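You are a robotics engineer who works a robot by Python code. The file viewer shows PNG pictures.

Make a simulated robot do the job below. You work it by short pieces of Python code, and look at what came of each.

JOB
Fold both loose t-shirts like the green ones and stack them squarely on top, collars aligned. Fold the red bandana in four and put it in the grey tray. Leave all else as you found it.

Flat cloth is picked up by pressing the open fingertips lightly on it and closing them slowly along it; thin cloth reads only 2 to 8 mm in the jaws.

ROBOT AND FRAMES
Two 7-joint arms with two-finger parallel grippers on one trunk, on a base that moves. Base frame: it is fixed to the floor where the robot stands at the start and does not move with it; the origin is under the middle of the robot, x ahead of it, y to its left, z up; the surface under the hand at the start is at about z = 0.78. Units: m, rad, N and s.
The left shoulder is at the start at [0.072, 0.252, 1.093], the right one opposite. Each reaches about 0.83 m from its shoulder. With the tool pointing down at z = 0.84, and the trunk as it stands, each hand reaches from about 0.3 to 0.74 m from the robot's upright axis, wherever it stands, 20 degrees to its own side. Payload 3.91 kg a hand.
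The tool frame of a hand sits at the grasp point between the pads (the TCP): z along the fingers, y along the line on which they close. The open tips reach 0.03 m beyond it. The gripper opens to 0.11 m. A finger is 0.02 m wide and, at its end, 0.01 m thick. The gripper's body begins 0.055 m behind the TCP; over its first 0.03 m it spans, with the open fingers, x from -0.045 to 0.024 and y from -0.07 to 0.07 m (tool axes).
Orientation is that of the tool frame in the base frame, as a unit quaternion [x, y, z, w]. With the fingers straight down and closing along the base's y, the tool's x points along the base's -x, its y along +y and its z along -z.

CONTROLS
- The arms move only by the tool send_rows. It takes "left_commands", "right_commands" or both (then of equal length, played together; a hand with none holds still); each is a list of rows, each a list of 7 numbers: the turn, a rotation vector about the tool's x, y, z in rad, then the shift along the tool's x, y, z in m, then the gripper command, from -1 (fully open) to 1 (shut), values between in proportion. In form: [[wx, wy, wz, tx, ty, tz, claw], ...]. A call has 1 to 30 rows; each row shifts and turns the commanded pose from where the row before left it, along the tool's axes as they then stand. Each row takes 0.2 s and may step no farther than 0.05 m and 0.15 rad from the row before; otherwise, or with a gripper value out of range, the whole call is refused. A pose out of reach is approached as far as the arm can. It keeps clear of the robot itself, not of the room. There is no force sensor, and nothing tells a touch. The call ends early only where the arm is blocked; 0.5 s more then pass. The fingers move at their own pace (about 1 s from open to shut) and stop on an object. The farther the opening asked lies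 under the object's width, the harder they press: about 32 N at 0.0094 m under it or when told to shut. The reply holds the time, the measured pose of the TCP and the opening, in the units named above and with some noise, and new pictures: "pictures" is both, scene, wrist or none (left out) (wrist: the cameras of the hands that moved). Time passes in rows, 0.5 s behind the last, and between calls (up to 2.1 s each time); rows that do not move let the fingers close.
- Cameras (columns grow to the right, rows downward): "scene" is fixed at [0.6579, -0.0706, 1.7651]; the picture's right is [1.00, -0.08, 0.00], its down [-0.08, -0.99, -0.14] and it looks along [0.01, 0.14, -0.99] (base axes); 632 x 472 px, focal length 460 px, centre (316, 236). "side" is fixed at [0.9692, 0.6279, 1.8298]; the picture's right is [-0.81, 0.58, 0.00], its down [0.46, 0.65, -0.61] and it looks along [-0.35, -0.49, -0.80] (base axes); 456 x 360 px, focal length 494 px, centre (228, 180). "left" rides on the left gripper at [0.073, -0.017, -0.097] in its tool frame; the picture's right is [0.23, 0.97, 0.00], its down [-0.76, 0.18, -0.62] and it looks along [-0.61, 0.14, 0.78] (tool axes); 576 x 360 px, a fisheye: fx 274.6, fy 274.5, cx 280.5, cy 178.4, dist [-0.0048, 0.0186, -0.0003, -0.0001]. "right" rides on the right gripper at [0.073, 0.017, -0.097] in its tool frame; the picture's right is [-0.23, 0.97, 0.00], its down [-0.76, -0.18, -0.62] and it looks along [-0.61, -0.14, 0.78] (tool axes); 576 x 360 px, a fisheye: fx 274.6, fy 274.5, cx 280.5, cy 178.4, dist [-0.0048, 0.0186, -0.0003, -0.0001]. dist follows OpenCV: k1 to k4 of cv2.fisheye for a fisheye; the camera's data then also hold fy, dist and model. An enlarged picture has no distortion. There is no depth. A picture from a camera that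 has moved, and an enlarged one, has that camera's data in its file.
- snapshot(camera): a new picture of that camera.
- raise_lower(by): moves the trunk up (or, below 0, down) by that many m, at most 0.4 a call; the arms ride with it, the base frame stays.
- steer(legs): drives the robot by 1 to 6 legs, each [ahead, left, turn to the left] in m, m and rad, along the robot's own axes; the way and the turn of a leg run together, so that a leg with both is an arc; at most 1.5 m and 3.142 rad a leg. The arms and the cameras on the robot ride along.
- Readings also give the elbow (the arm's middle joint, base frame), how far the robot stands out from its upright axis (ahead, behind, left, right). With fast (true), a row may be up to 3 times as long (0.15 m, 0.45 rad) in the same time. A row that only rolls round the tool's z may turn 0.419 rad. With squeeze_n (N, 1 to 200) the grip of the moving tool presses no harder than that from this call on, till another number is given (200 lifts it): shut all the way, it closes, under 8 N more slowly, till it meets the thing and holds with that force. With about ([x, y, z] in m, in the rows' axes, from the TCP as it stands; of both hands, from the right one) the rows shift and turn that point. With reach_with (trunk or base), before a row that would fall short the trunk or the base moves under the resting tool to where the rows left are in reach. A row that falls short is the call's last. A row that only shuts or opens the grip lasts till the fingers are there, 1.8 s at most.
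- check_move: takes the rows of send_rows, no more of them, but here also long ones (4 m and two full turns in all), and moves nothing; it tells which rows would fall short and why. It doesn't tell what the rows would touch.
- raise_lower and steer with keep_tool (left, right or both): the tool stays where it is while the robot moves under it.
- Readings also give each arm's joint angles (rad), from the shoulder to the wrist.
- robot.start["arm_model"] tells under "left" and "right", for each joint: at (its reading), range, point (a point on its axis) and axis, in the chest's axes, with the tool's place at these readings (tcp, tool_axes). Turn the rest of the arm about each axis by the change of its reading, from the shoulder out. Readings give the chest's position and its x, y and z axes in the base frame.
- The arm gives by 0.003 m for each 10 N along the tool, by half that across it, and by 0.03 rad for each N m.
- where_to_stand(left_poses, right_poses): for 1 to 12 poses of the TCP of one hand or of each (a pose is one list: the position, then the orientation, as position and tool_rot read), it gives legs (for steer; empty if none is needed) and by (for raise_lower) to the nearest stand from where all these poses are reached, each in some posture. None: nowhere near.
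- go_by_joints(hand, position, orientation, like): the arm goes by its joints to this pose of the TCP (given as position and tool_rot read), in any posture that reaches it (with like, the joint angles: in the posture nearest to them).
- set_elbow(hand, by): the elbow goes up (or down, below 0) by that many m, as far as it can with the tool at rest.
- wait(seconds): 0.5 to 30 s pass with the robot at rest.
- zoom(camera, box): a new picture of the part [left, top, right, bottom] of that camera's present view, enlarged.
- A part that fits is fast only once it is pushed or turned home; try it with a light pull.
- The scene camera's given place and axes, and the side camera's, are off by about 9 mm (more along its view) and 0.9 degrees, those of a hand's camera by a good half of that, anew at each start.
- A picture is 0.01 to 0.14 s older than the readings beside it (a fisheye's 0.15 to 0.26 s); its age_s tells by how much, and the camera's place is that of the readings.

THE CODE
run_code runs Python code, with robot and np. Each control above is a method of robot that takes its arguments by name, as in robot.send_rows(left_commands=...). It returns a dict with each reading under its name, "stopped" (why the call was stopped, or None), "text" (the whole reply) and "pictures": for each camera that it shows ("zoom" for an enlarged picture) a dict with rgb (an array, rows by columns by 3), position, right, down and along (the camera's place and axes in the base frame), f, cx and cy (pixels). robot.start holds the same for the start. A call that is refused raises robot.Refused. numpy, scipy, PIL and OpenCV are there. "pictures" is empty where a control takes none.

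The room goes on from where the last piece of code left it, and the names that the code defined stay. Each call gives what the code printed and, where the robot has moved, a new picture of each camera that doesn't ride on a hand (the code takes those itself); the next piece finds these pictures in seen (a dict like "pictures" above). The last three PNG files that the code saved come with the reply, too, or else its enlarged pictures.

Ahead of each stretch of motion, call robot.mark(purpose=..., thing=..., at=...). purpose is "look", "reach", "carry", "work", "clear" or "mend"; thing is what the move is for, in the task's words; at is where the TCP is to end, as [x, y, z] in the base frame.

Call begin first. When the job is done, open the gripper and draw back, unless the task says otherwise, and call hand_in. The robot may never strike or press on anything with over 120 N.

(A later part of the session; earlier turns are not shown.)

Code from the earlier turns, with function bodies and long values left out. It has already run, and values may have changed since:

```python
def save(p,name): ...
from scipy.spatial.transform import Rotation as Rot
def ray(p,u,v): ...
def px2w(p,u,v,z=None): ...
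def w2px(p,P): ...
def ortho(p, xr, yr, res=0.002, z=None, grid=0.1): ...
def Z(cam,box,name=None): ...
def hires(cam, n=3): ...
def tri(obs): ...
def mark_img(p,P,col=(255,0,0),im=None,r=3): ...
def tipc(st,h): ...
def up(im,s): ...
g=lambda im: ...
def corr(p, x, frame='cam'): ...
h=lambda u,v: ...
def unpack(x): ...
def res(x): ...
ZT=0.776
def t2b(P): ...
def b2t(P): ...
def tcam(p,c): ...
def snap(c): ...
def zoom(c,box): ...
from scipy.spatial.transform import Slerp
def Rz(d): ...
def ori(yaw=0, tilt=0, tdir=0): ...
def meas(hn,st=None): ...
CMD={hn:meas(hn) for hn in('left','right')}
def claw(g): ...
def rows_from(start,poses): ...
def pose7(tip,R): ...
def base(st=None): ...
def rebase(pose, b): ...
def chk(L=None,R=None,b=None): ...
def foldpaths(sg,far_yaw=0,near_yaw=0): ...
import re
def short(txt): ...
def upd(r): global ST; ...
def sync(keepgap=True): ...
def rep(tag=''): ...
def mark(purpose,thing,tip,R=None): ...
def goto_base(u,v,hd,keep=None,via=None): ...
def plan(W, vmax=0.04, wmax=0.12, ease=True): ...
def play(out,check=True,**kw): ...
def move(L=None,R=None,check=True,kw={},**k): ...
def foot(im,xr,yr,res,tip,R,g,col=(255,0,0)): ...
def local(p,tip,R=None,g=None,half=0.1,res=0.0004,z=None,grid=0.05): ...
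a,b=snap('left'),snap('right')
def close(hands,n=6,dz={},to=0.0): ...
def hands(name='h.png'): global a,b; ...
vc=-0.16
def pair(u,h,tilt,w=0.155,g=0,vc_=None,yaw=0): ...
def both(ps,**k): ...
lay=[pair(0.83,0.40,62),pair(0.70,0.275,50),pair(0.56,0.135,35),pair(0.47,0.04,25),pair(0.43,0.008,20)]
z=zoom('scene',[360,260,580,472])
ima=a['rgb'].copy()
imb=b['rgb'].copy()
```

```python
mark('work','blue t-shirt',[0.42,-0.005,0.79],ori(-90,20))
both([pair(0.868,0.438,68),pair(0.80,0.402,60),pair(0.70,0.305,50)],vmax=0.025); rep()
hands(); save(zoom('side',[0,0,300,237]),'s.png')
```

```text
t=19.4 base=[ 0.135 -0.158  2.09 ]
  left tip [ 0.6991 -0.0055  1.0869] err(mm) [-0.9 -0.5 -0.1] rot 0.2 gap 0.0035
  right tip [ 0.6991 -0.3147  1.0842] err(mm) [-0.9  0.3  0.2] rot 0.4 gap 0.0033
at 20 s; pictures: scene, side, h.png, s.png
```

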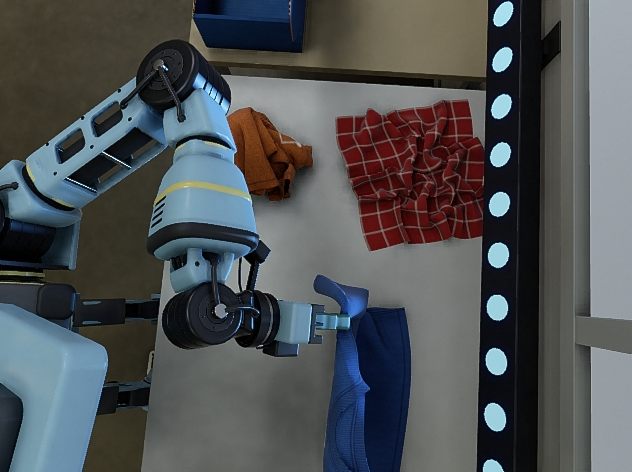

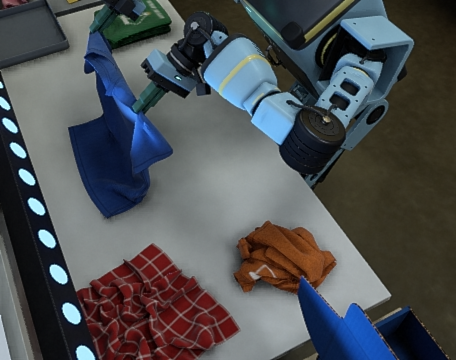

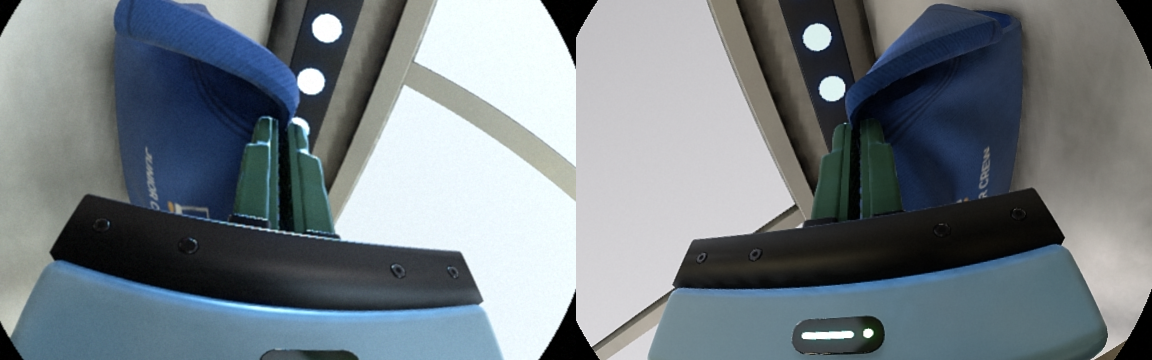

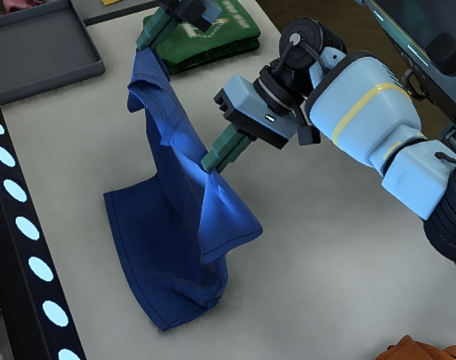

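```python
s1=zoom('side',[40,90,200,216+0]); s2=zoom('scene',[270,250,480,472])
save(np.hstack([ortho(s1,(0.55,0.95),(-0.42,0.1),0.001),ortho(s2,(0.55,0.95),(-0.42,0.1),0.001)]),'o.png')
save(zoom('side',[80,100,190,225]),'s.png')
def foldW(sg,vc,uh,yf=0,yn=0,tf=10):
    far=[([uh-.015,vc+sg*.162,ZT+.05],ori(yf,tf),.04),([uh-.015,vc+sg*.162,ZT],ori(yf,tf),.04),([uh-.015,vc+sg*.10,ZT+.06],ori(yf,tf),0),([uh-.015,vc+sg*.03,ZT+.01],ori(yf,tf),0)]
    near=[([uh-.375,vc+sg*.255,ZT+.05],ori(yn),.04),([uh-.375,vc+sg*.255,ZT],ori(yn),.04),([uh-.375,vc+sg*.10,ZT+.13],ori(yn),0),([uh-.375,vc-sg*.06,ZT+.01],ori(yn,20,sg*90),0)]
    return far,near
def brief(t): return ' | '.join(re.sub(r'; (no clear|the last|another|with reach).*','',x).replace('hand would fall short','') for x in t.split('\n'))
f,n=foldW(1,-0.16,0.835)
for B in[(0.10,0.09,-20),(0.12,0.05,-15),(0.12,0.0,-10),(0.12,-0.04,0),(0.12,0.15,-30)]:
    c=base(); pre=lambda hn:[(Rz(B[2]-c[2])@(CMD[hn][0]-[c[0],c[1],0])+[B[0],B[1],0],Rz(B[2]-c[2])@CMD[hn][1],0)]
    print(B,'farL',brief(chk(f,n,b=B)))
for B in[(0.12,-0.16,15),(0.12,-0.22,22),(0.12,-0.3,30),(0.12,-0.1,5)]:
    print(B,'farR',brief(chk(n,f,b=B)))
```

```text
(0.1, 0.09, -20) farL left : row 4 (row 4: the arm is stretched; short by 0.078 m and 0.0 rad
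(0.12, 0.05, -15) farL left : row 4 (row 4: the arm is stretched; short by 0.048 m and 0.0 rad
(0.12, 0.0, -10) farL left : row 4 (row 4: the arm is stretched; short by 0.039 m and 0.0 rad
(0.12, -0.04, 0) farL left : row 3, 4 (row 3: the arm would meet the robot's body; short by 0.028 m and 0.0 rad
(0.12, 0.15, -30) farL left : row 4 (row 4: the arm is stretched; short by 0.036 m and 0.0 rad
(0.12, -0.16, 15) farR left : row 4 (row 4: the arm would meet the robot's body; short by 0.042 m and 0.07 rad | right : row 1, 2, 3 (row 1: the arm is stretched; short by 0.017 m and 0.087 rad
(0.12, -0.22, 22) farR left : row 4 (row 4: the arm would meet the robot's body; short by 0.021 m and 0.035 rad | right : row 1, 2, 3 (row 1: the arm is stretched; short by 0.021 m and 0.122 rad
(0.12, -0.3, 30) farR right : row 1, 2, 3 (row 1: the arm is stretched; short by 0.04 m and 0.244 rad
(0.12, -0.1, 5) farR left : row 4 (row 4: the arm would meet the other arm; short by 0.065 m and 0.105 rad | right : row 1, 2, 3, 4 (row 1: the arm would meet the robot's body; short by 0.037 m and 0.175 rad
at 21 s; pictures: scene, side, o.png, s.png
```

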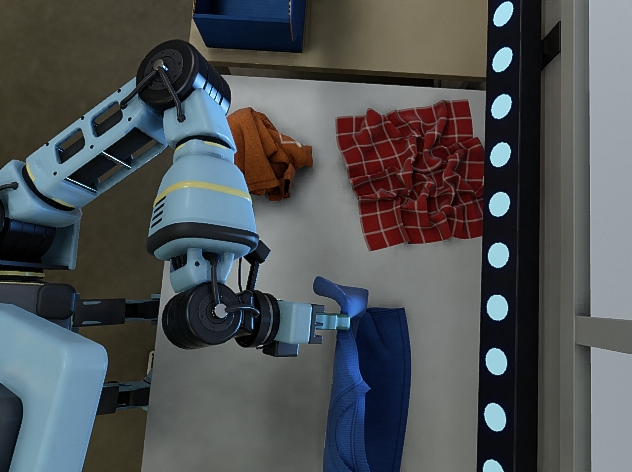

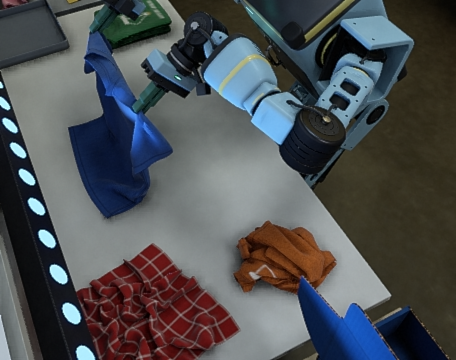

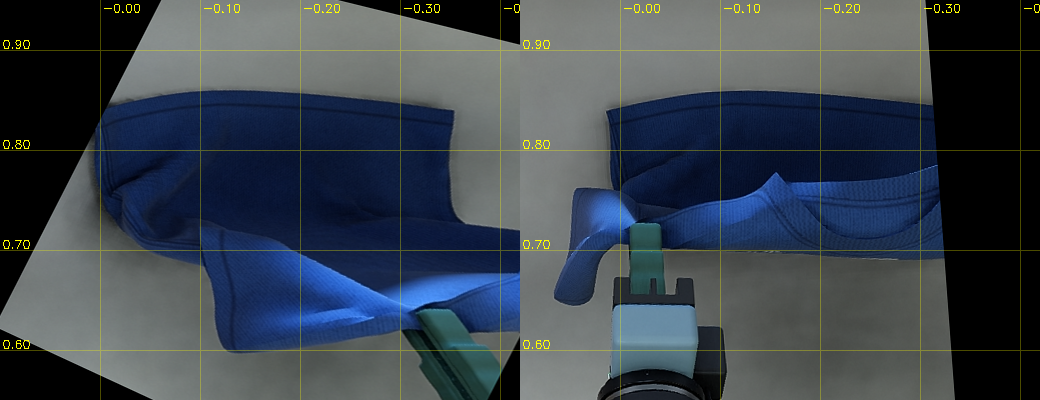

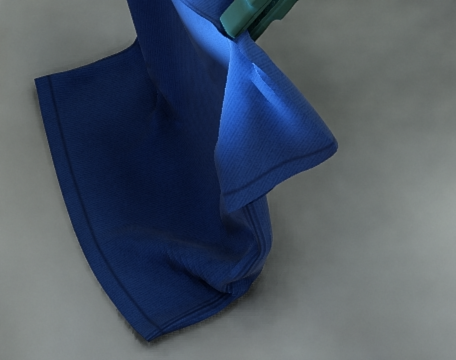

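```python
goto_base(0.05,-0.16,0); rep()
s2=zoom('scene',[230,250,480,472])
save(zoom('side',[50,60,250,218]),'s0.png')
both([pair(0.54,0.195,32),pair(0.49,0.125,18)],vmax=0.025); rep()
hands(); save(zoom('side',[50,60,290,250]),'s.png')
```

```text
t=22.5 base=[ 0.051 -0.161  0.199]
  left tip [ 0.6191 -0.0273  1.0876] err(mm) [0. 0. 0.] rot 0.0 gap 0.0035
  right tip [ 0.6078 -0.3365  1.0848] err(mm) [0. 0. 0.] rot 0.0 gap 0.0033
 t=25.2 base=[ 0.051 -0.161  0.199]
  left tip [ 0.4903 -0.0055  0.906 ] err(mm) [ 0.3 -0.5 -1. ] rot 0.1 gap 0.0033
  right tip [ 0.4901 -0.3147  0.9035] err(mm) [ 0.1  0.3 -0.5] rot 0.2 gap 0.0032
at 25 s; pictures: scene, side, s0.png, h.png, s.png
```

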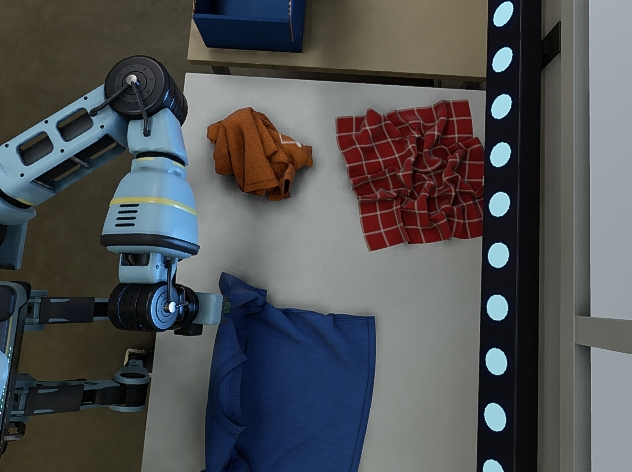

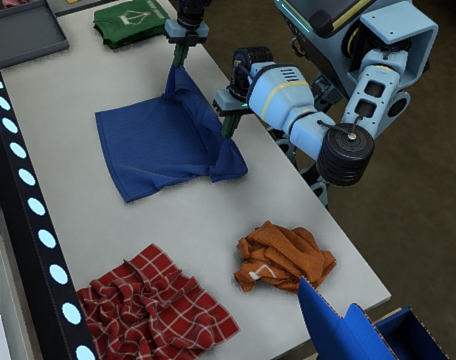

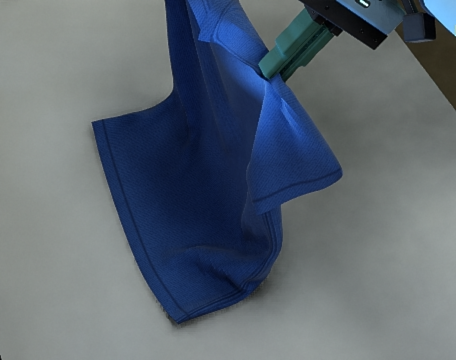

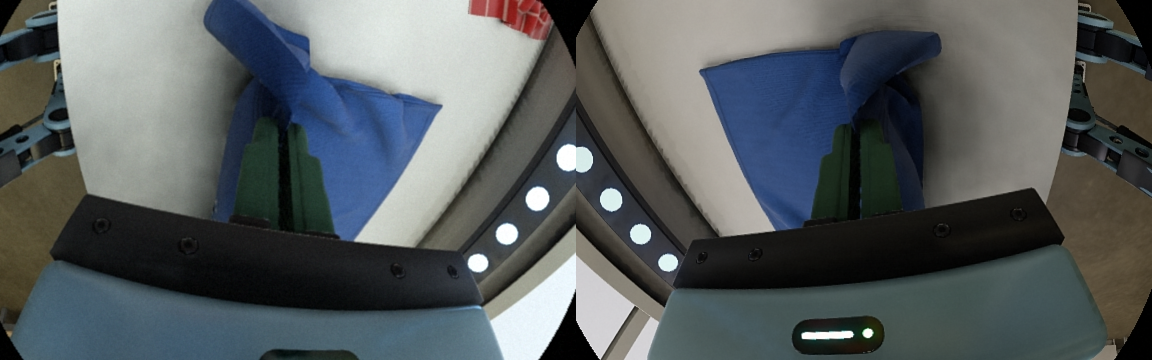

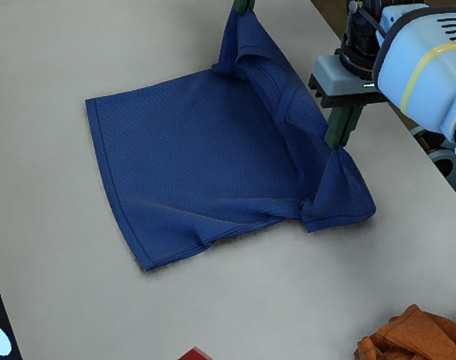

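```python
s1=zoom('side',[70,50,280,216]); s2=zoom('scene',[150,250,450,472])
save(np.hstack([ortho(s1,(0.3,0.9),(-0.45,0.15),0.001),ortho(s2,(0.3,0.9),(-0.45,0.15),0.001)]),'o.png')
save(up(zoom('side',[110,120,250,230])['rgb'],2),'s.png')
save(zoom('scene',[190,255,390,405]),'s2.png')
```

```text
at 26 s; pictures: o.png, s.png, s2.png
```

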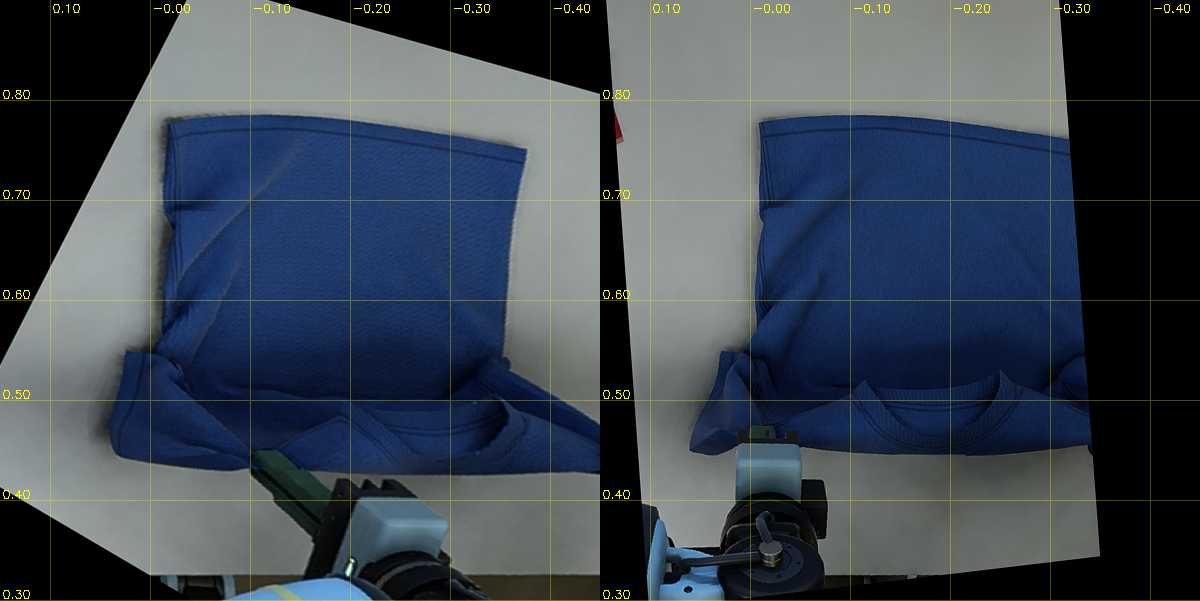

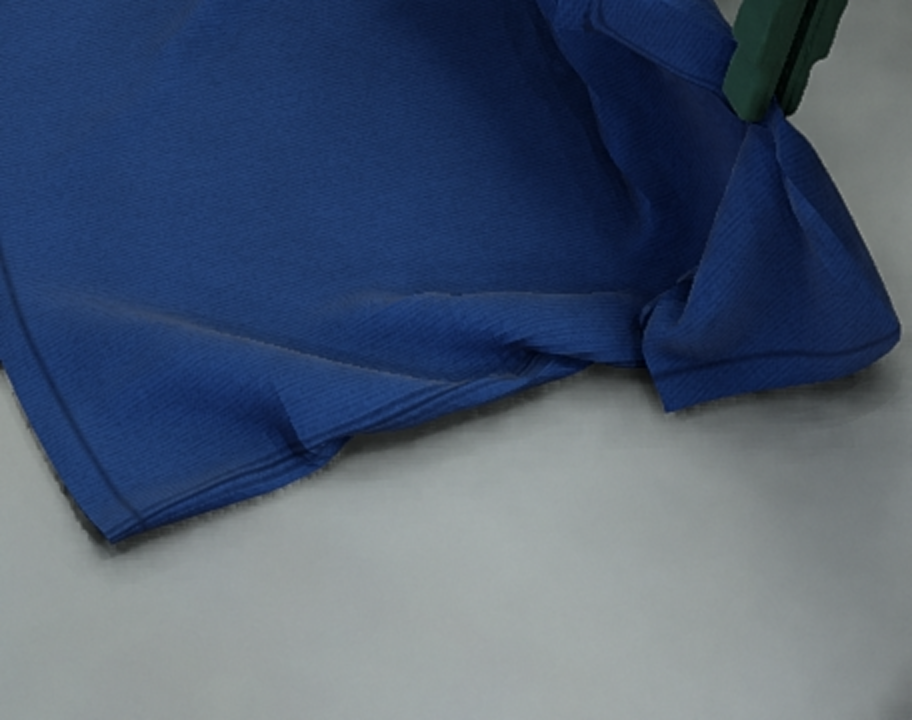

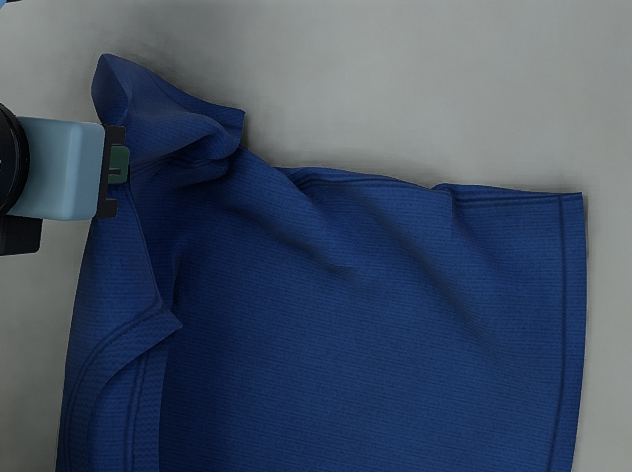

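```python
for bu,t in((0.051,0),(0.051,-10),(0.02,0),(0.0,0),(0.0,10),(-0.02,15)):
    lay=[pair(0.45,0.11,15),pair(0.40,0.06,t+5),pair(0.35,0.012,t),pair(0.34,0.012,t,g=.04),pair(0.34,0.06,t,g=.04)]
    print(bu,t,brief(chk([p[0] for p in lay],[p[1] for p in lay],b=(bu,-0.161,0.2))))
```

```text
0.051 0 left : row 4, 5 (row 4: joint 4 at its end (1 is at the shoulder); short by 0.006 m and 0.0 rad | right : row 5 (row 5: joint 4 at its end (1 is at the shoulder); short by 0.049 m and 0.0 rad
0.051 -10 every row is in reach
0.02 0 every row is in reach
0.0 0 every row is in reach
0.0 10 left : row 5 (row 5: joint 4 at its end (1 is at the shoulder); short by 0.013 m and 0.0 rad
-0.02 15 every row is in reach
at 26 s; pictures: scene, side
```

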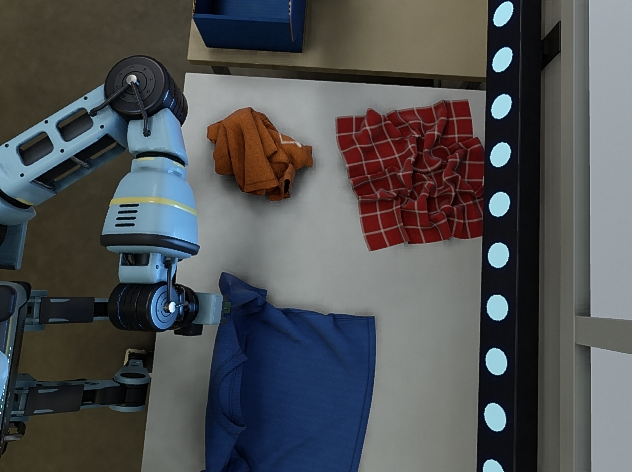

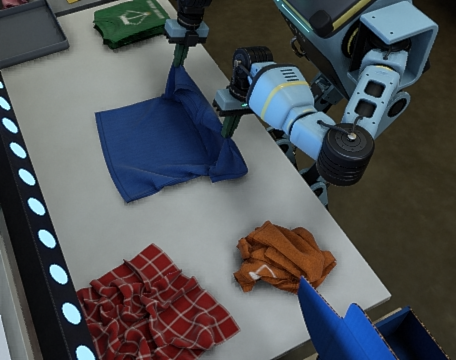

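```python
mark('work','blue t-shirt',[0.355,-0.005,0.795],ori(-90,15))
goto_base(-0.018,-0.161,0.2)
both([pair(0.385,0.06,16),pair(0.355,0.014,15)],vmax=0.02); rep()
def top(name='o.png',xr=(0.22,0.9),yr=(-0.5,0.2),sb=[70,40,300,222],cb=[110,220,450,472]):
    global s1,s2
    s1=zoom('side',sb); s2=zoom('scene',cb)
    save(np.hstack([ortho(s1,xr,yr,0.001),ortho(s2,xr,yr,0.001)]),name)
top(); hands()
```

```text
t=29.4 base=[-0.021 -0.162 -0.144]
  left tip [ 0.3545 -0.005   0.7965] err(mm) [-0.5  0.   0.5] rot 0.1 gap 0.0033
  right tip [ 0.3543 -0.315   0.7938] err(mm) [-0.7 -0.   0.8] rot 0.2 gap 0.0032
at 30 s; pictures: scene, side, o.png, h.png
```

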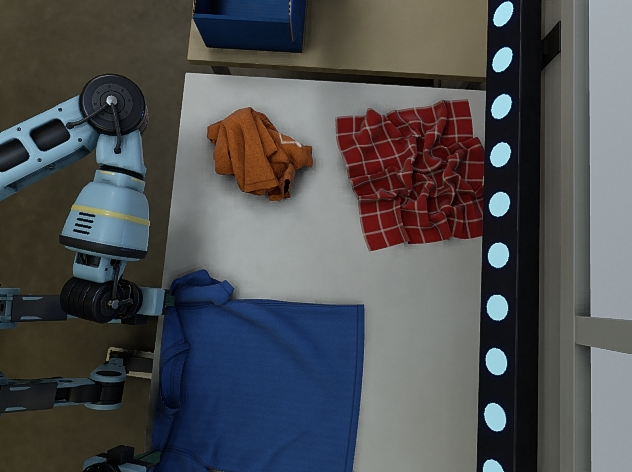

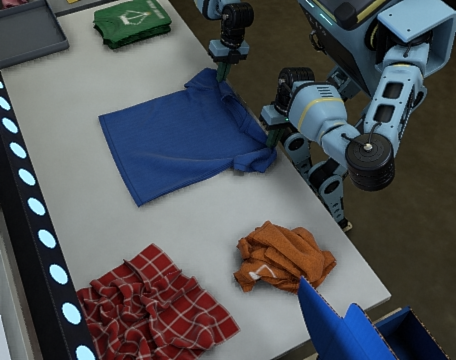

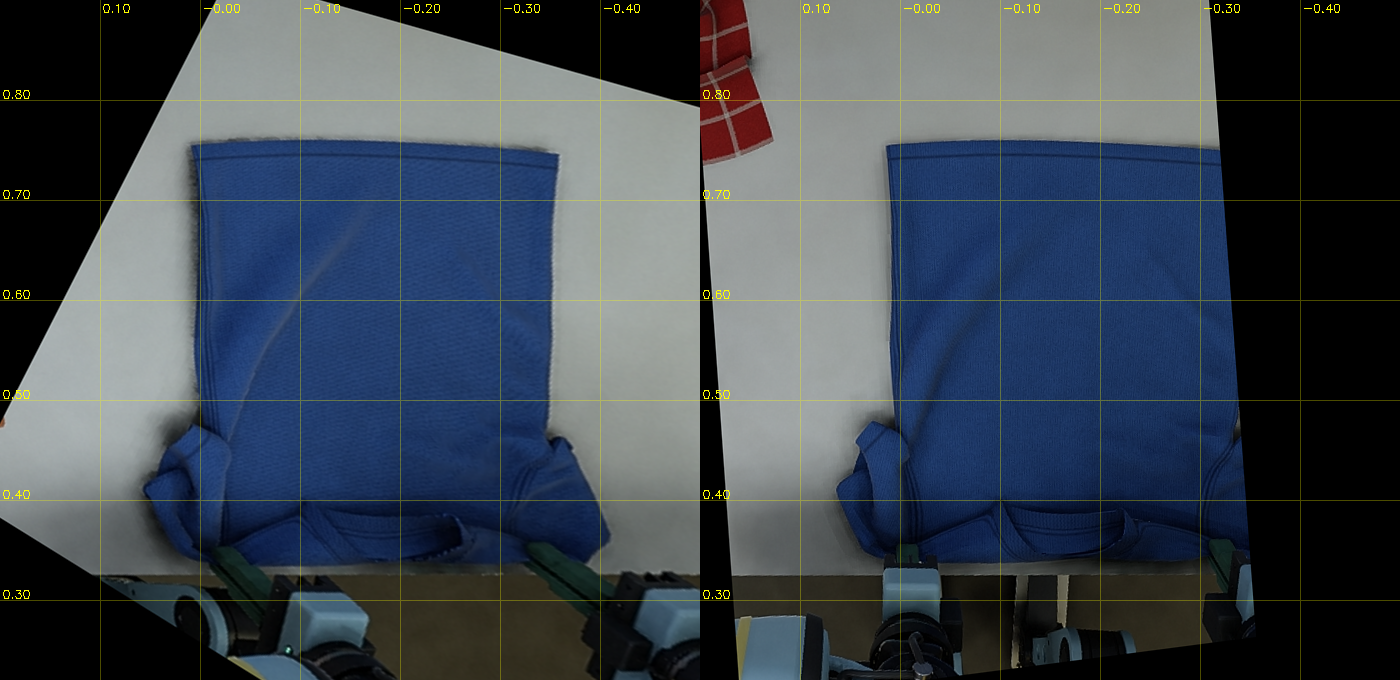

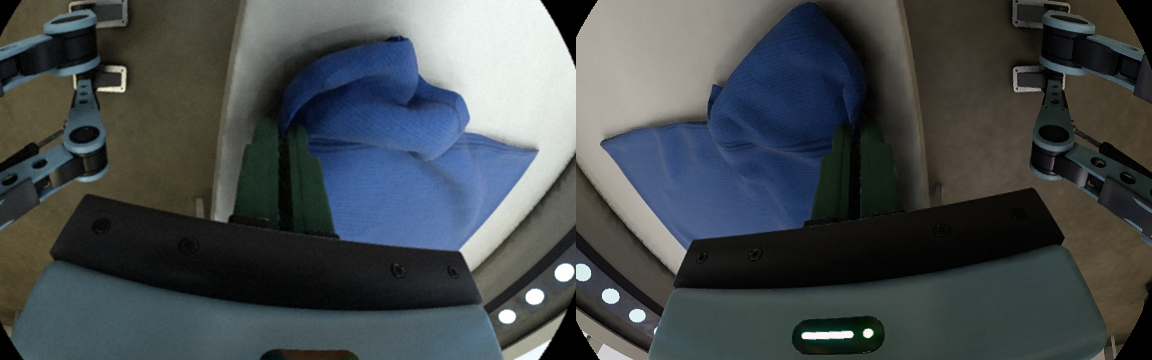

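```python
mark('clear','blue t-shirt',[0.38,0.03,0.88])
move([([0.35,-0.005,0.797],ori(-90,15),0.03),([0.35,-0.003,0.83],ori(-90,10),0.04),([0.39,0.03,0.89],ori(-60,0),0.04)],
     [([0.35,-0.315,0.794],ori(90,15),0.03),([0.35,-0.317,0.83],ori(90,10),0.04),([0.39,-0.33,0.89],ori(60,0),0.04)],vmax=0.03); rep()
top(); hands()
```

```text
t=31.8 base=[-0.021 -0.162 -0.144]
  left tip [0.3894 0.0304 0.8903] err(mm) [-0.6  0.4  0.3] rot 0.2 gap 0.0405
  right tip [ 0.3893 -0.3295  0.89  ] err(mm) [-0.7  0.5  0. ] rot 0.3 gap 0.0395
at 32 s; pictures: scene, side, o.png, h.png
```

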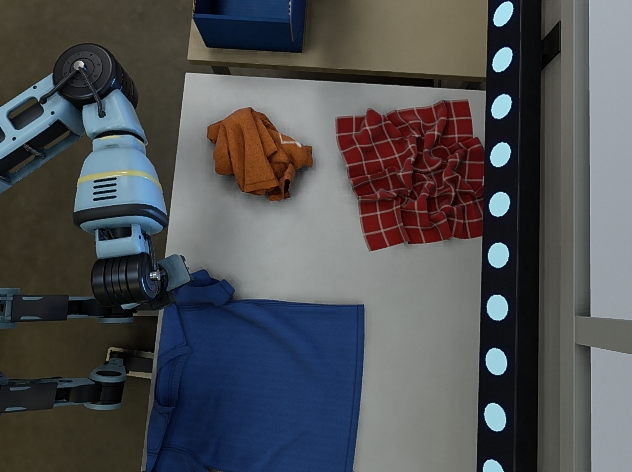

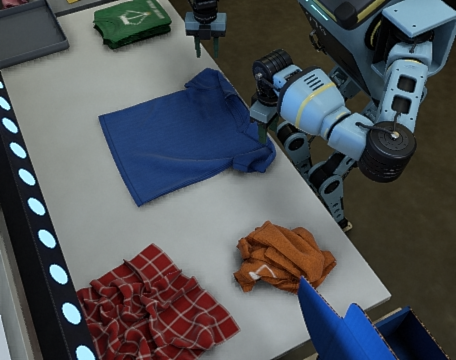

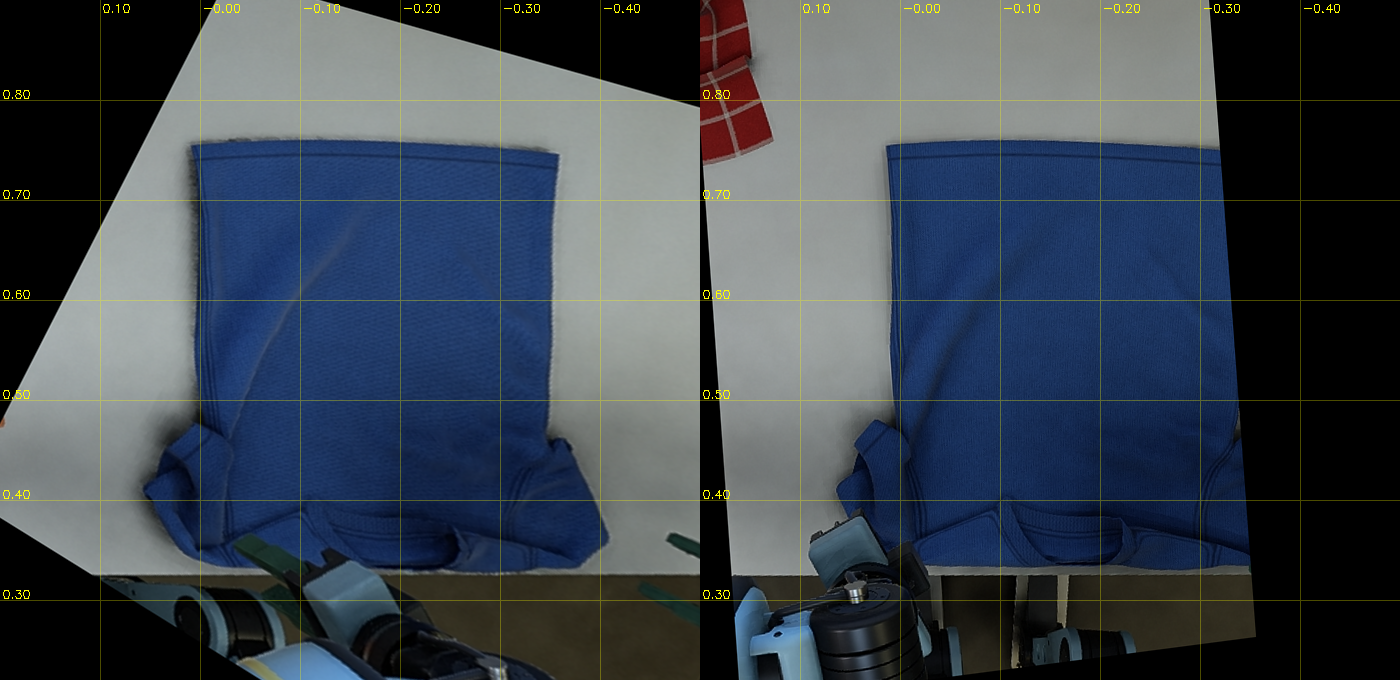

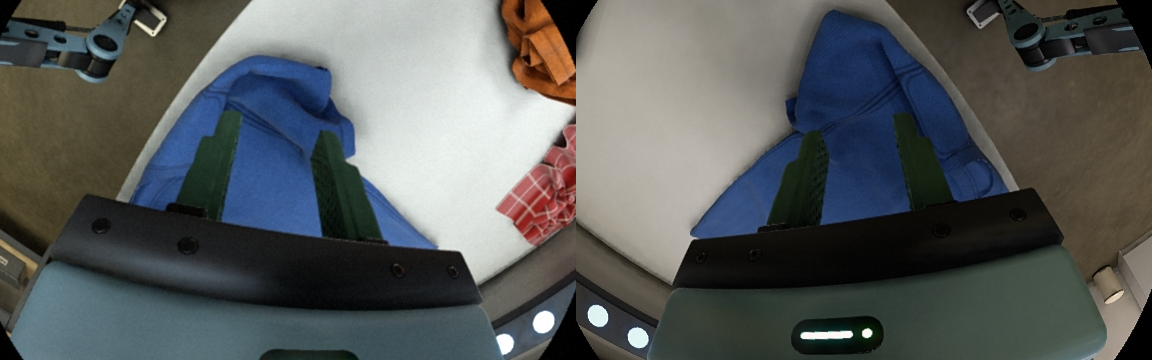

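```python
z1=zoom('side',[170,55,290,180]); z2=zoom('scene',[120,255,300,472])
save(up(z1['rgb'],2),'s1.png'); save(up(z2['rgb'],2),'s2.png')
za=zoom('left',[130,20,400,220]); zb=zoom('right',[180,0,450,220])
save(np.hstack([g(za['rgb']),g(zb['rgb'])]) if callable(g) else 0,'h.png')
print(z1['rgb'].shape,z2['rgb'].shape,za['rgb'].shape)
```

```text
(360, 456, 3) (472, 632, 3) (576, 576, 3)
at 32 s; pictures: s1.png, s2.png, h.png
```

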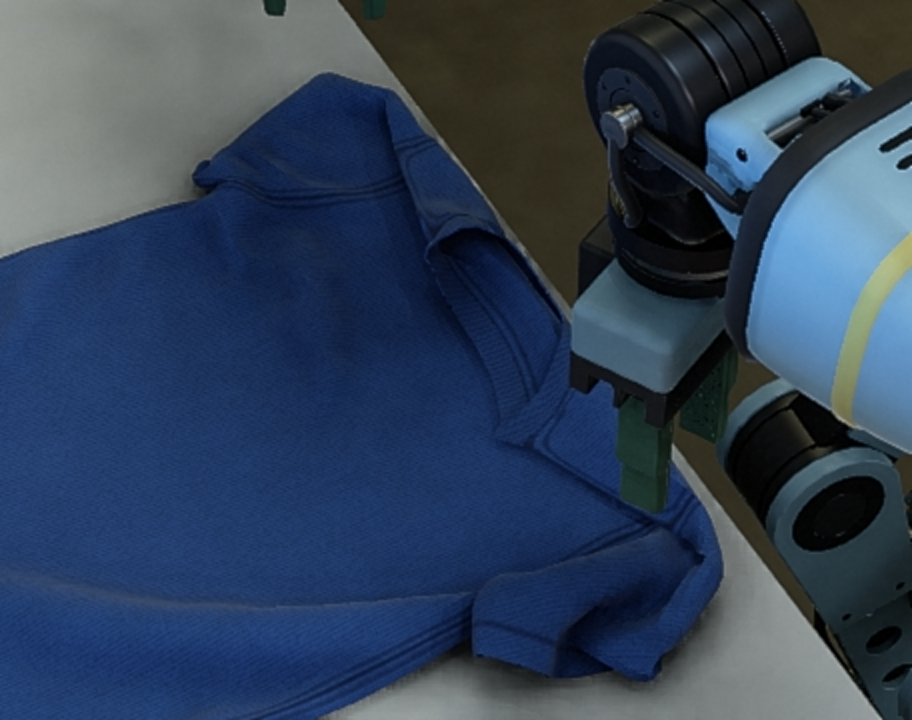

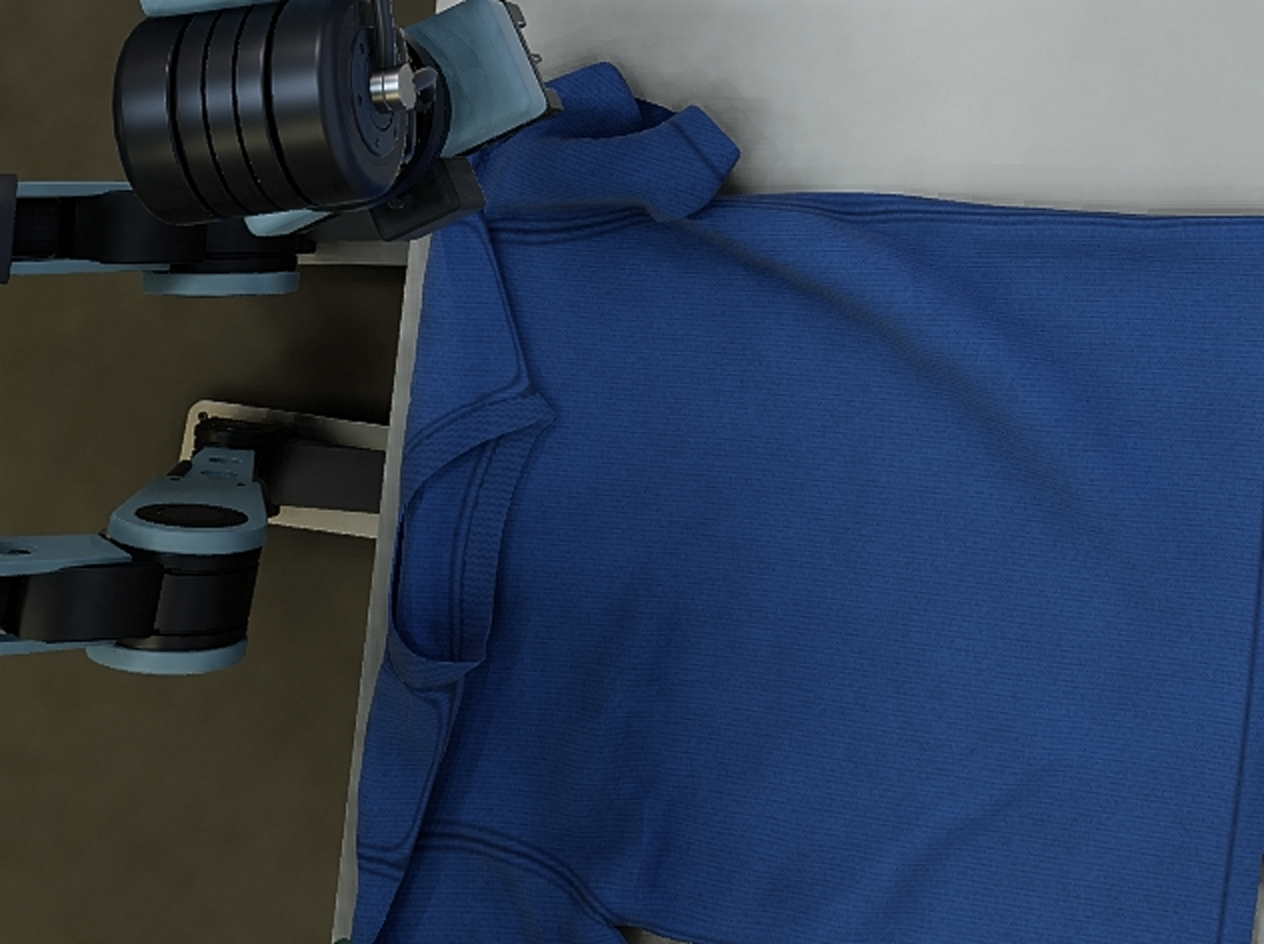

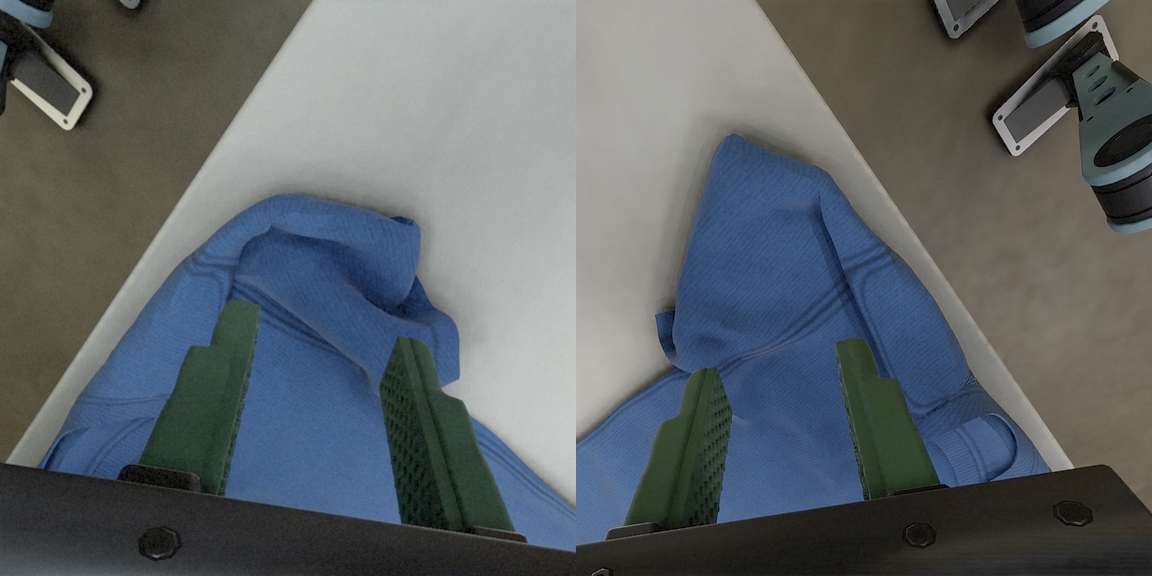

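```python
gam=g
for nm,p1,p2 in[('colL',(497,436),(556,418)),('colR',(425,257),(483,661)),('seamR',(398,150),(408,858)),('neckL',(527,445),(527,388)),('body seam R',(400,186),(425,836)),('slv L low',(476,655),(741,153)),('slvL tip',(655,678),(610,63))]:
    print(nm,*tri([(z1,p1[0]/2,p1[1]/2),(z2,p2[0]/2,p2[1]/2)]))
for t in(0,-8,-12):
    Lp=[([0.425,-0.055,0.83],ori(0),.06),([0.425,-0.055,0.78],ori(0),.06),([0.285,-0.055,0.785],ori(0,t),.06),([0.30,-0.055,0.85],ori(0,t),.06)]
    Rp=[([0.41,-0.265,0.83],ori(0),.06),([0.41,-0.265,0.78],ori(0),.06),([0.285,-0.265,0.785],ori(0,t),.06),([0.30,-0.265,0.85],ori(0,t),.06)]
    print(t,brief(chk(Lp,Rp)))
```

```text
colL [ 0.4072 -0.1057  0.786 ] [0.0006 0.0006]
colR [ 0.3935 -0.2115  0.8134] [0.0002 0.0002]
seamR [ 0.3655 -0.3016  0.8035] [0.0005 0.0005]
neckL [ 0.3943 -0.0933  0.786 ] [0.0017 0.0017]
body seam R [ 0.3653 -0.2997  0.7795] [0. 0.]
slv L low [0.4858 0.0246 0.8   ] [0.0003 0.0003]
slvL tip [0.4134 0.0637 0.784 ] [0.0022 0.0022]
0 every row is in reach
-8 every row is in reach
-12 every row is in reach
at 32 s; pictures: scene, side
```

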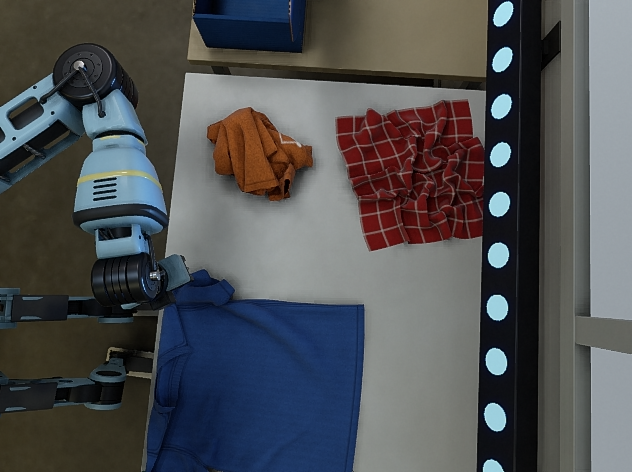

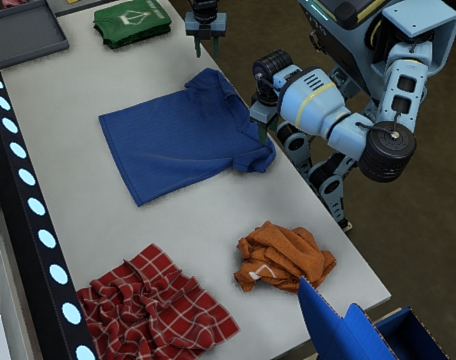

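```python
mark('mend','blue t-shirt collar',[0.285,-0.068,0.79])
move([([0.43,-0.05,0.85],ori(-15),.06),([0.432,-0.068,0.787],ori(0),.06)],[([0.42,-0.27,0.85],ori(15),.06),([0.425,-0.258,0.787],ori(0),.06)],vmax=0.03); rep()
hands(); save(zoom('side',[150,55,290,180]),'s1.png')
```

```text
t=34.3 base=[-0.021 -0.162 -0.144]
  left tip [ 0.4315 -0.0681  0.7876] err(mm) [-0.5 -0.1  0.6] rot 0.4 gap 0.0595
  right tip [ 0.424  -0.258   0.7874] err(mm) [-1.   0.   0.4] rot 0.2 gap 0.0596
at 34 s; pictures: scene, side, h.png, s1.png
```

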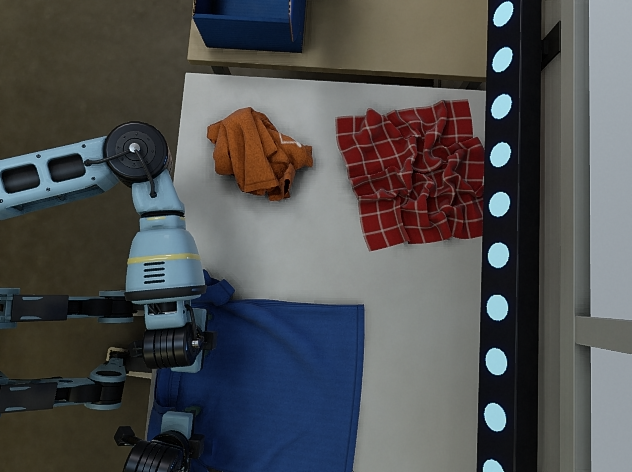

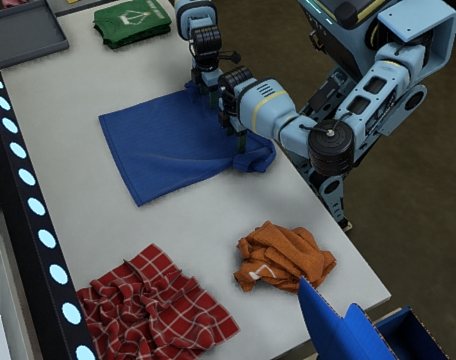

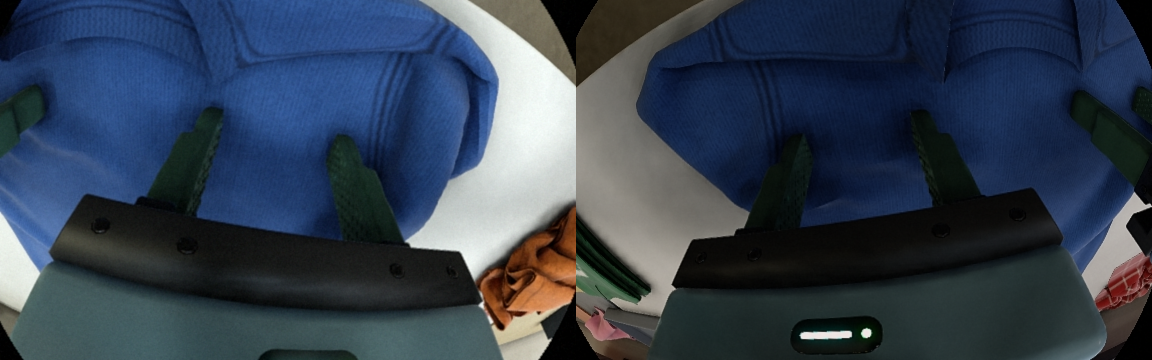

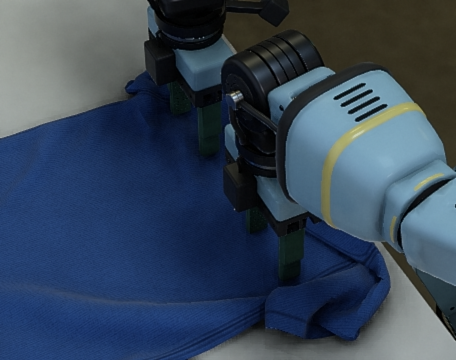

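```python
move([([0.335,-0.068,0.7865],ori(0),.06)],[([0.33,-0.258,0.787],ori(0),.06)],vmax=0.018); rep()
hands(); top()
```

```text
t=36.1 base=[-0.021 -0.162 -0.144]
  left tip [ 0.3343 -0.0681  0.7872] err(mm) [-0.7 -0.1  0.7] rot 0.3 gap 0.0595
  right tip [ 0.329  -0.2581  0.7876] err(mm) [-1.  -0.1  0.6] rot 0.3 gap 0.0596
at 36 s; pictures: scene, side, h.png, o.png
```

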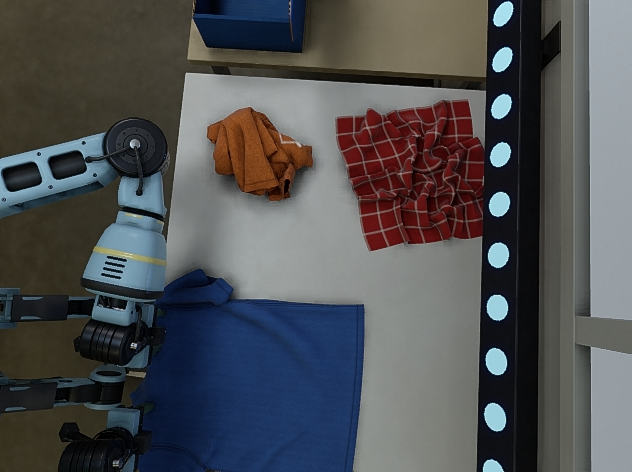

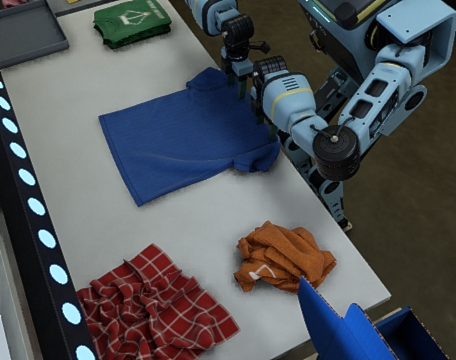

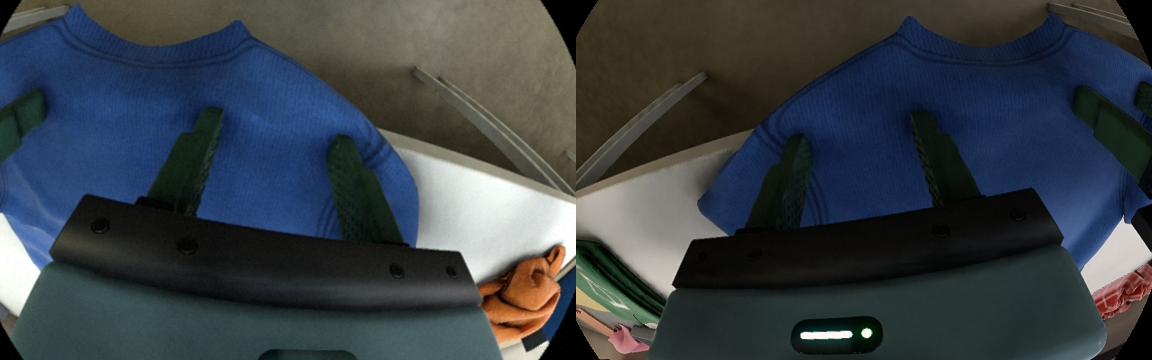

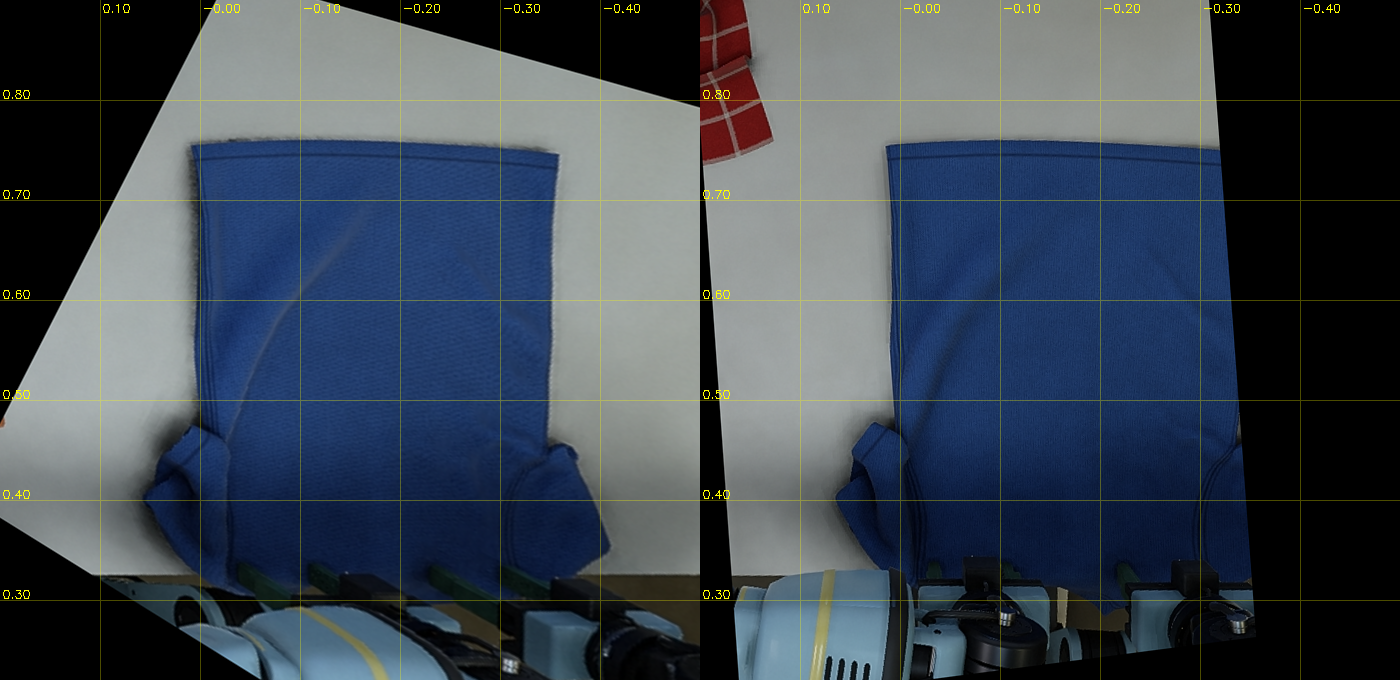

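```python
def arc(p0,p1,hgt,R0_,R1_,n=4):
    p0=np.array(p0,float);p1=np.array(p1,float); sl=Slerp([0,1],Rot.from_matrix([R0_,R1_])); o=[]
    for k in range(1,n+1):
        th=np.pi*k/n; f=(1-np.cos(th))/2
        o.append((p0+(p1-p0)*f+[0,0,hgt*np.sin(th)],sl(f).as_matrix(),0))
    return o
def fold(p0,p1,hgt,Ra,Rb,n=4):
    p0=np.array(p0,float)
    return [(p0+[0,0,.06],Ra,.04),(p0,Ra,.04)]+arc(p0,p1,hgt,Ra,Rb,n)
def trystands(far,near,stands):
    for B,fh in stands:
        c=base(); out=[]
        def pre(hn):
            D=Rz(B[2]-c[2]); return [(D@(CMD[hn][0]+[0,0,.08]-[c[0],c[1],0])+[B[0],B[1],0],D@CMD[hn][1],.04)]
        Lp,Rp=(far,near) if fh=='L' else (near,far)
        print(B,fh,brief(chk(pre('left')+Lp,pre('right')+Rp,b=B)))
far=fold([0.738,-0.010,0.78],[0.738,-0.144,0.79],0.05,ori(0,12),ori(0,12))
near=fold([0.395,0.045,0.78],[0.365,-0.228,0.795],0.11,ori(0),ori(0,20,90))
trystands(far,near,[((u,v,hd),'L') for u in(0.07,0.10) for v,hd in((-0.03,-8),(0.02,-12),(0.07,-18),(0.12,-25))])
near2=fold([0.395,0.045,0.78],[0.365,-0.228,0.795],0.11,ori(0),ori(0,10,-90))
trystands(far,near2,[((u,v,hd),'R') for u in(0.07,) for v,hd in((-0.16,15),(-0.2,22),(-0.25,28))])
```

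```text
(0.07, -0.03, -8) L every row is in reach
(0.07, 0.02, -12) L every row is in reach
(0.07, 0.07, -18) L left : row 7 (row 7: the arm is stretched; short by 0.009 m and 0.0 rad
(0.07, 0.12, -25) L left : row 7 (row 7: the arm would meet the robot's body; short by 0.011 m and 0.0 rad
(0.1, -0.03, -8) L right : row 6, 7 (row 6: joint 4 at its end (1 is at the shoulder); short by 0.053 m and 0.052 rad
(0.1, 0.02, -12) L right : row 6, 7 (row 6: joint 4 at its end (1 is at the shoulder); short by 0.042 m and 0.052 rad
(0.1, 0.07, -18) L every row is in reach
(0.1, 0.12, -25) L every row is in reach
(0.07, -0.16, 15) R every row is in reach
(0.07, -0.2, 22) R every row is in reach
(0.07, -0.25, 28) R every row is in reach
at 36 s; pictures: scene, side
```

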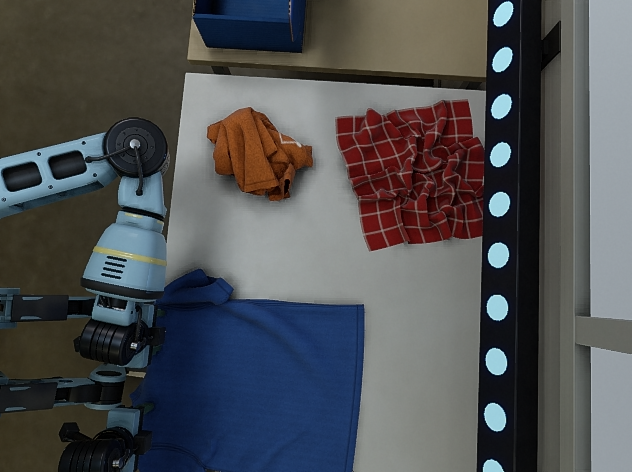

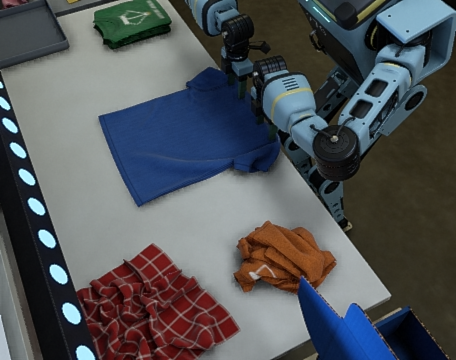

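```python
PN=np.array([0.395,0.045,0.78]); PF=np.array([0.738,-0.013,0.78])
mark('reach','blue t-shirt left sleeve and hem corner',PN)
move([([0.335,-0.066,0.82],ori(0),.055),([0.36,-0.05,0.87],ori(-5),.045)],[([0.33,-0.258,0.82],ori(0),.055),([0.37,-0.26,0.87],ori(-5),.045)])
goto_base(0.07,-0.17,17); rep()
move([(PN+[0,0,.045],ori(0),.042)],[(PF+[-.05,-.03,.07],ori(0,10),.04),(PF+[0,0,.035],ori(0,10),.04)][1:]); rep()
hands('h0.png')
save(np.hstack([local(a,PN,ori(0),.042,z=0.788),local(b,PF,ori(0),.04,z=0.78)]),'h.png')
```

```text
t=39.1 base=[ 0.074 -0.169 16.758]
  left tip [0.4009 0.0476 0.8705] err(mm) [0. 0. 0.] rot 0.0 gap 0.0445
  right tip [ 0.4714 -0.1503  0.8702] err(mm) [0. 0. 0.] rot 0.0 gap 0.0446
 t=41.5 base=[ 0.074 -0.169 16.758]
  left tip [0.3946 0.045  0.8247] err(mm) [-0.4 -0.  -0.3] rot 0.4 gap 0.0418
  right tip [ 0.7379 -0.0131  0.8149] err(mm) [-0.1 -0.1 -0.1] rot 0.1 gap 0.0406
at 42 s; pictures: scene, side, h0.png, h.png
```

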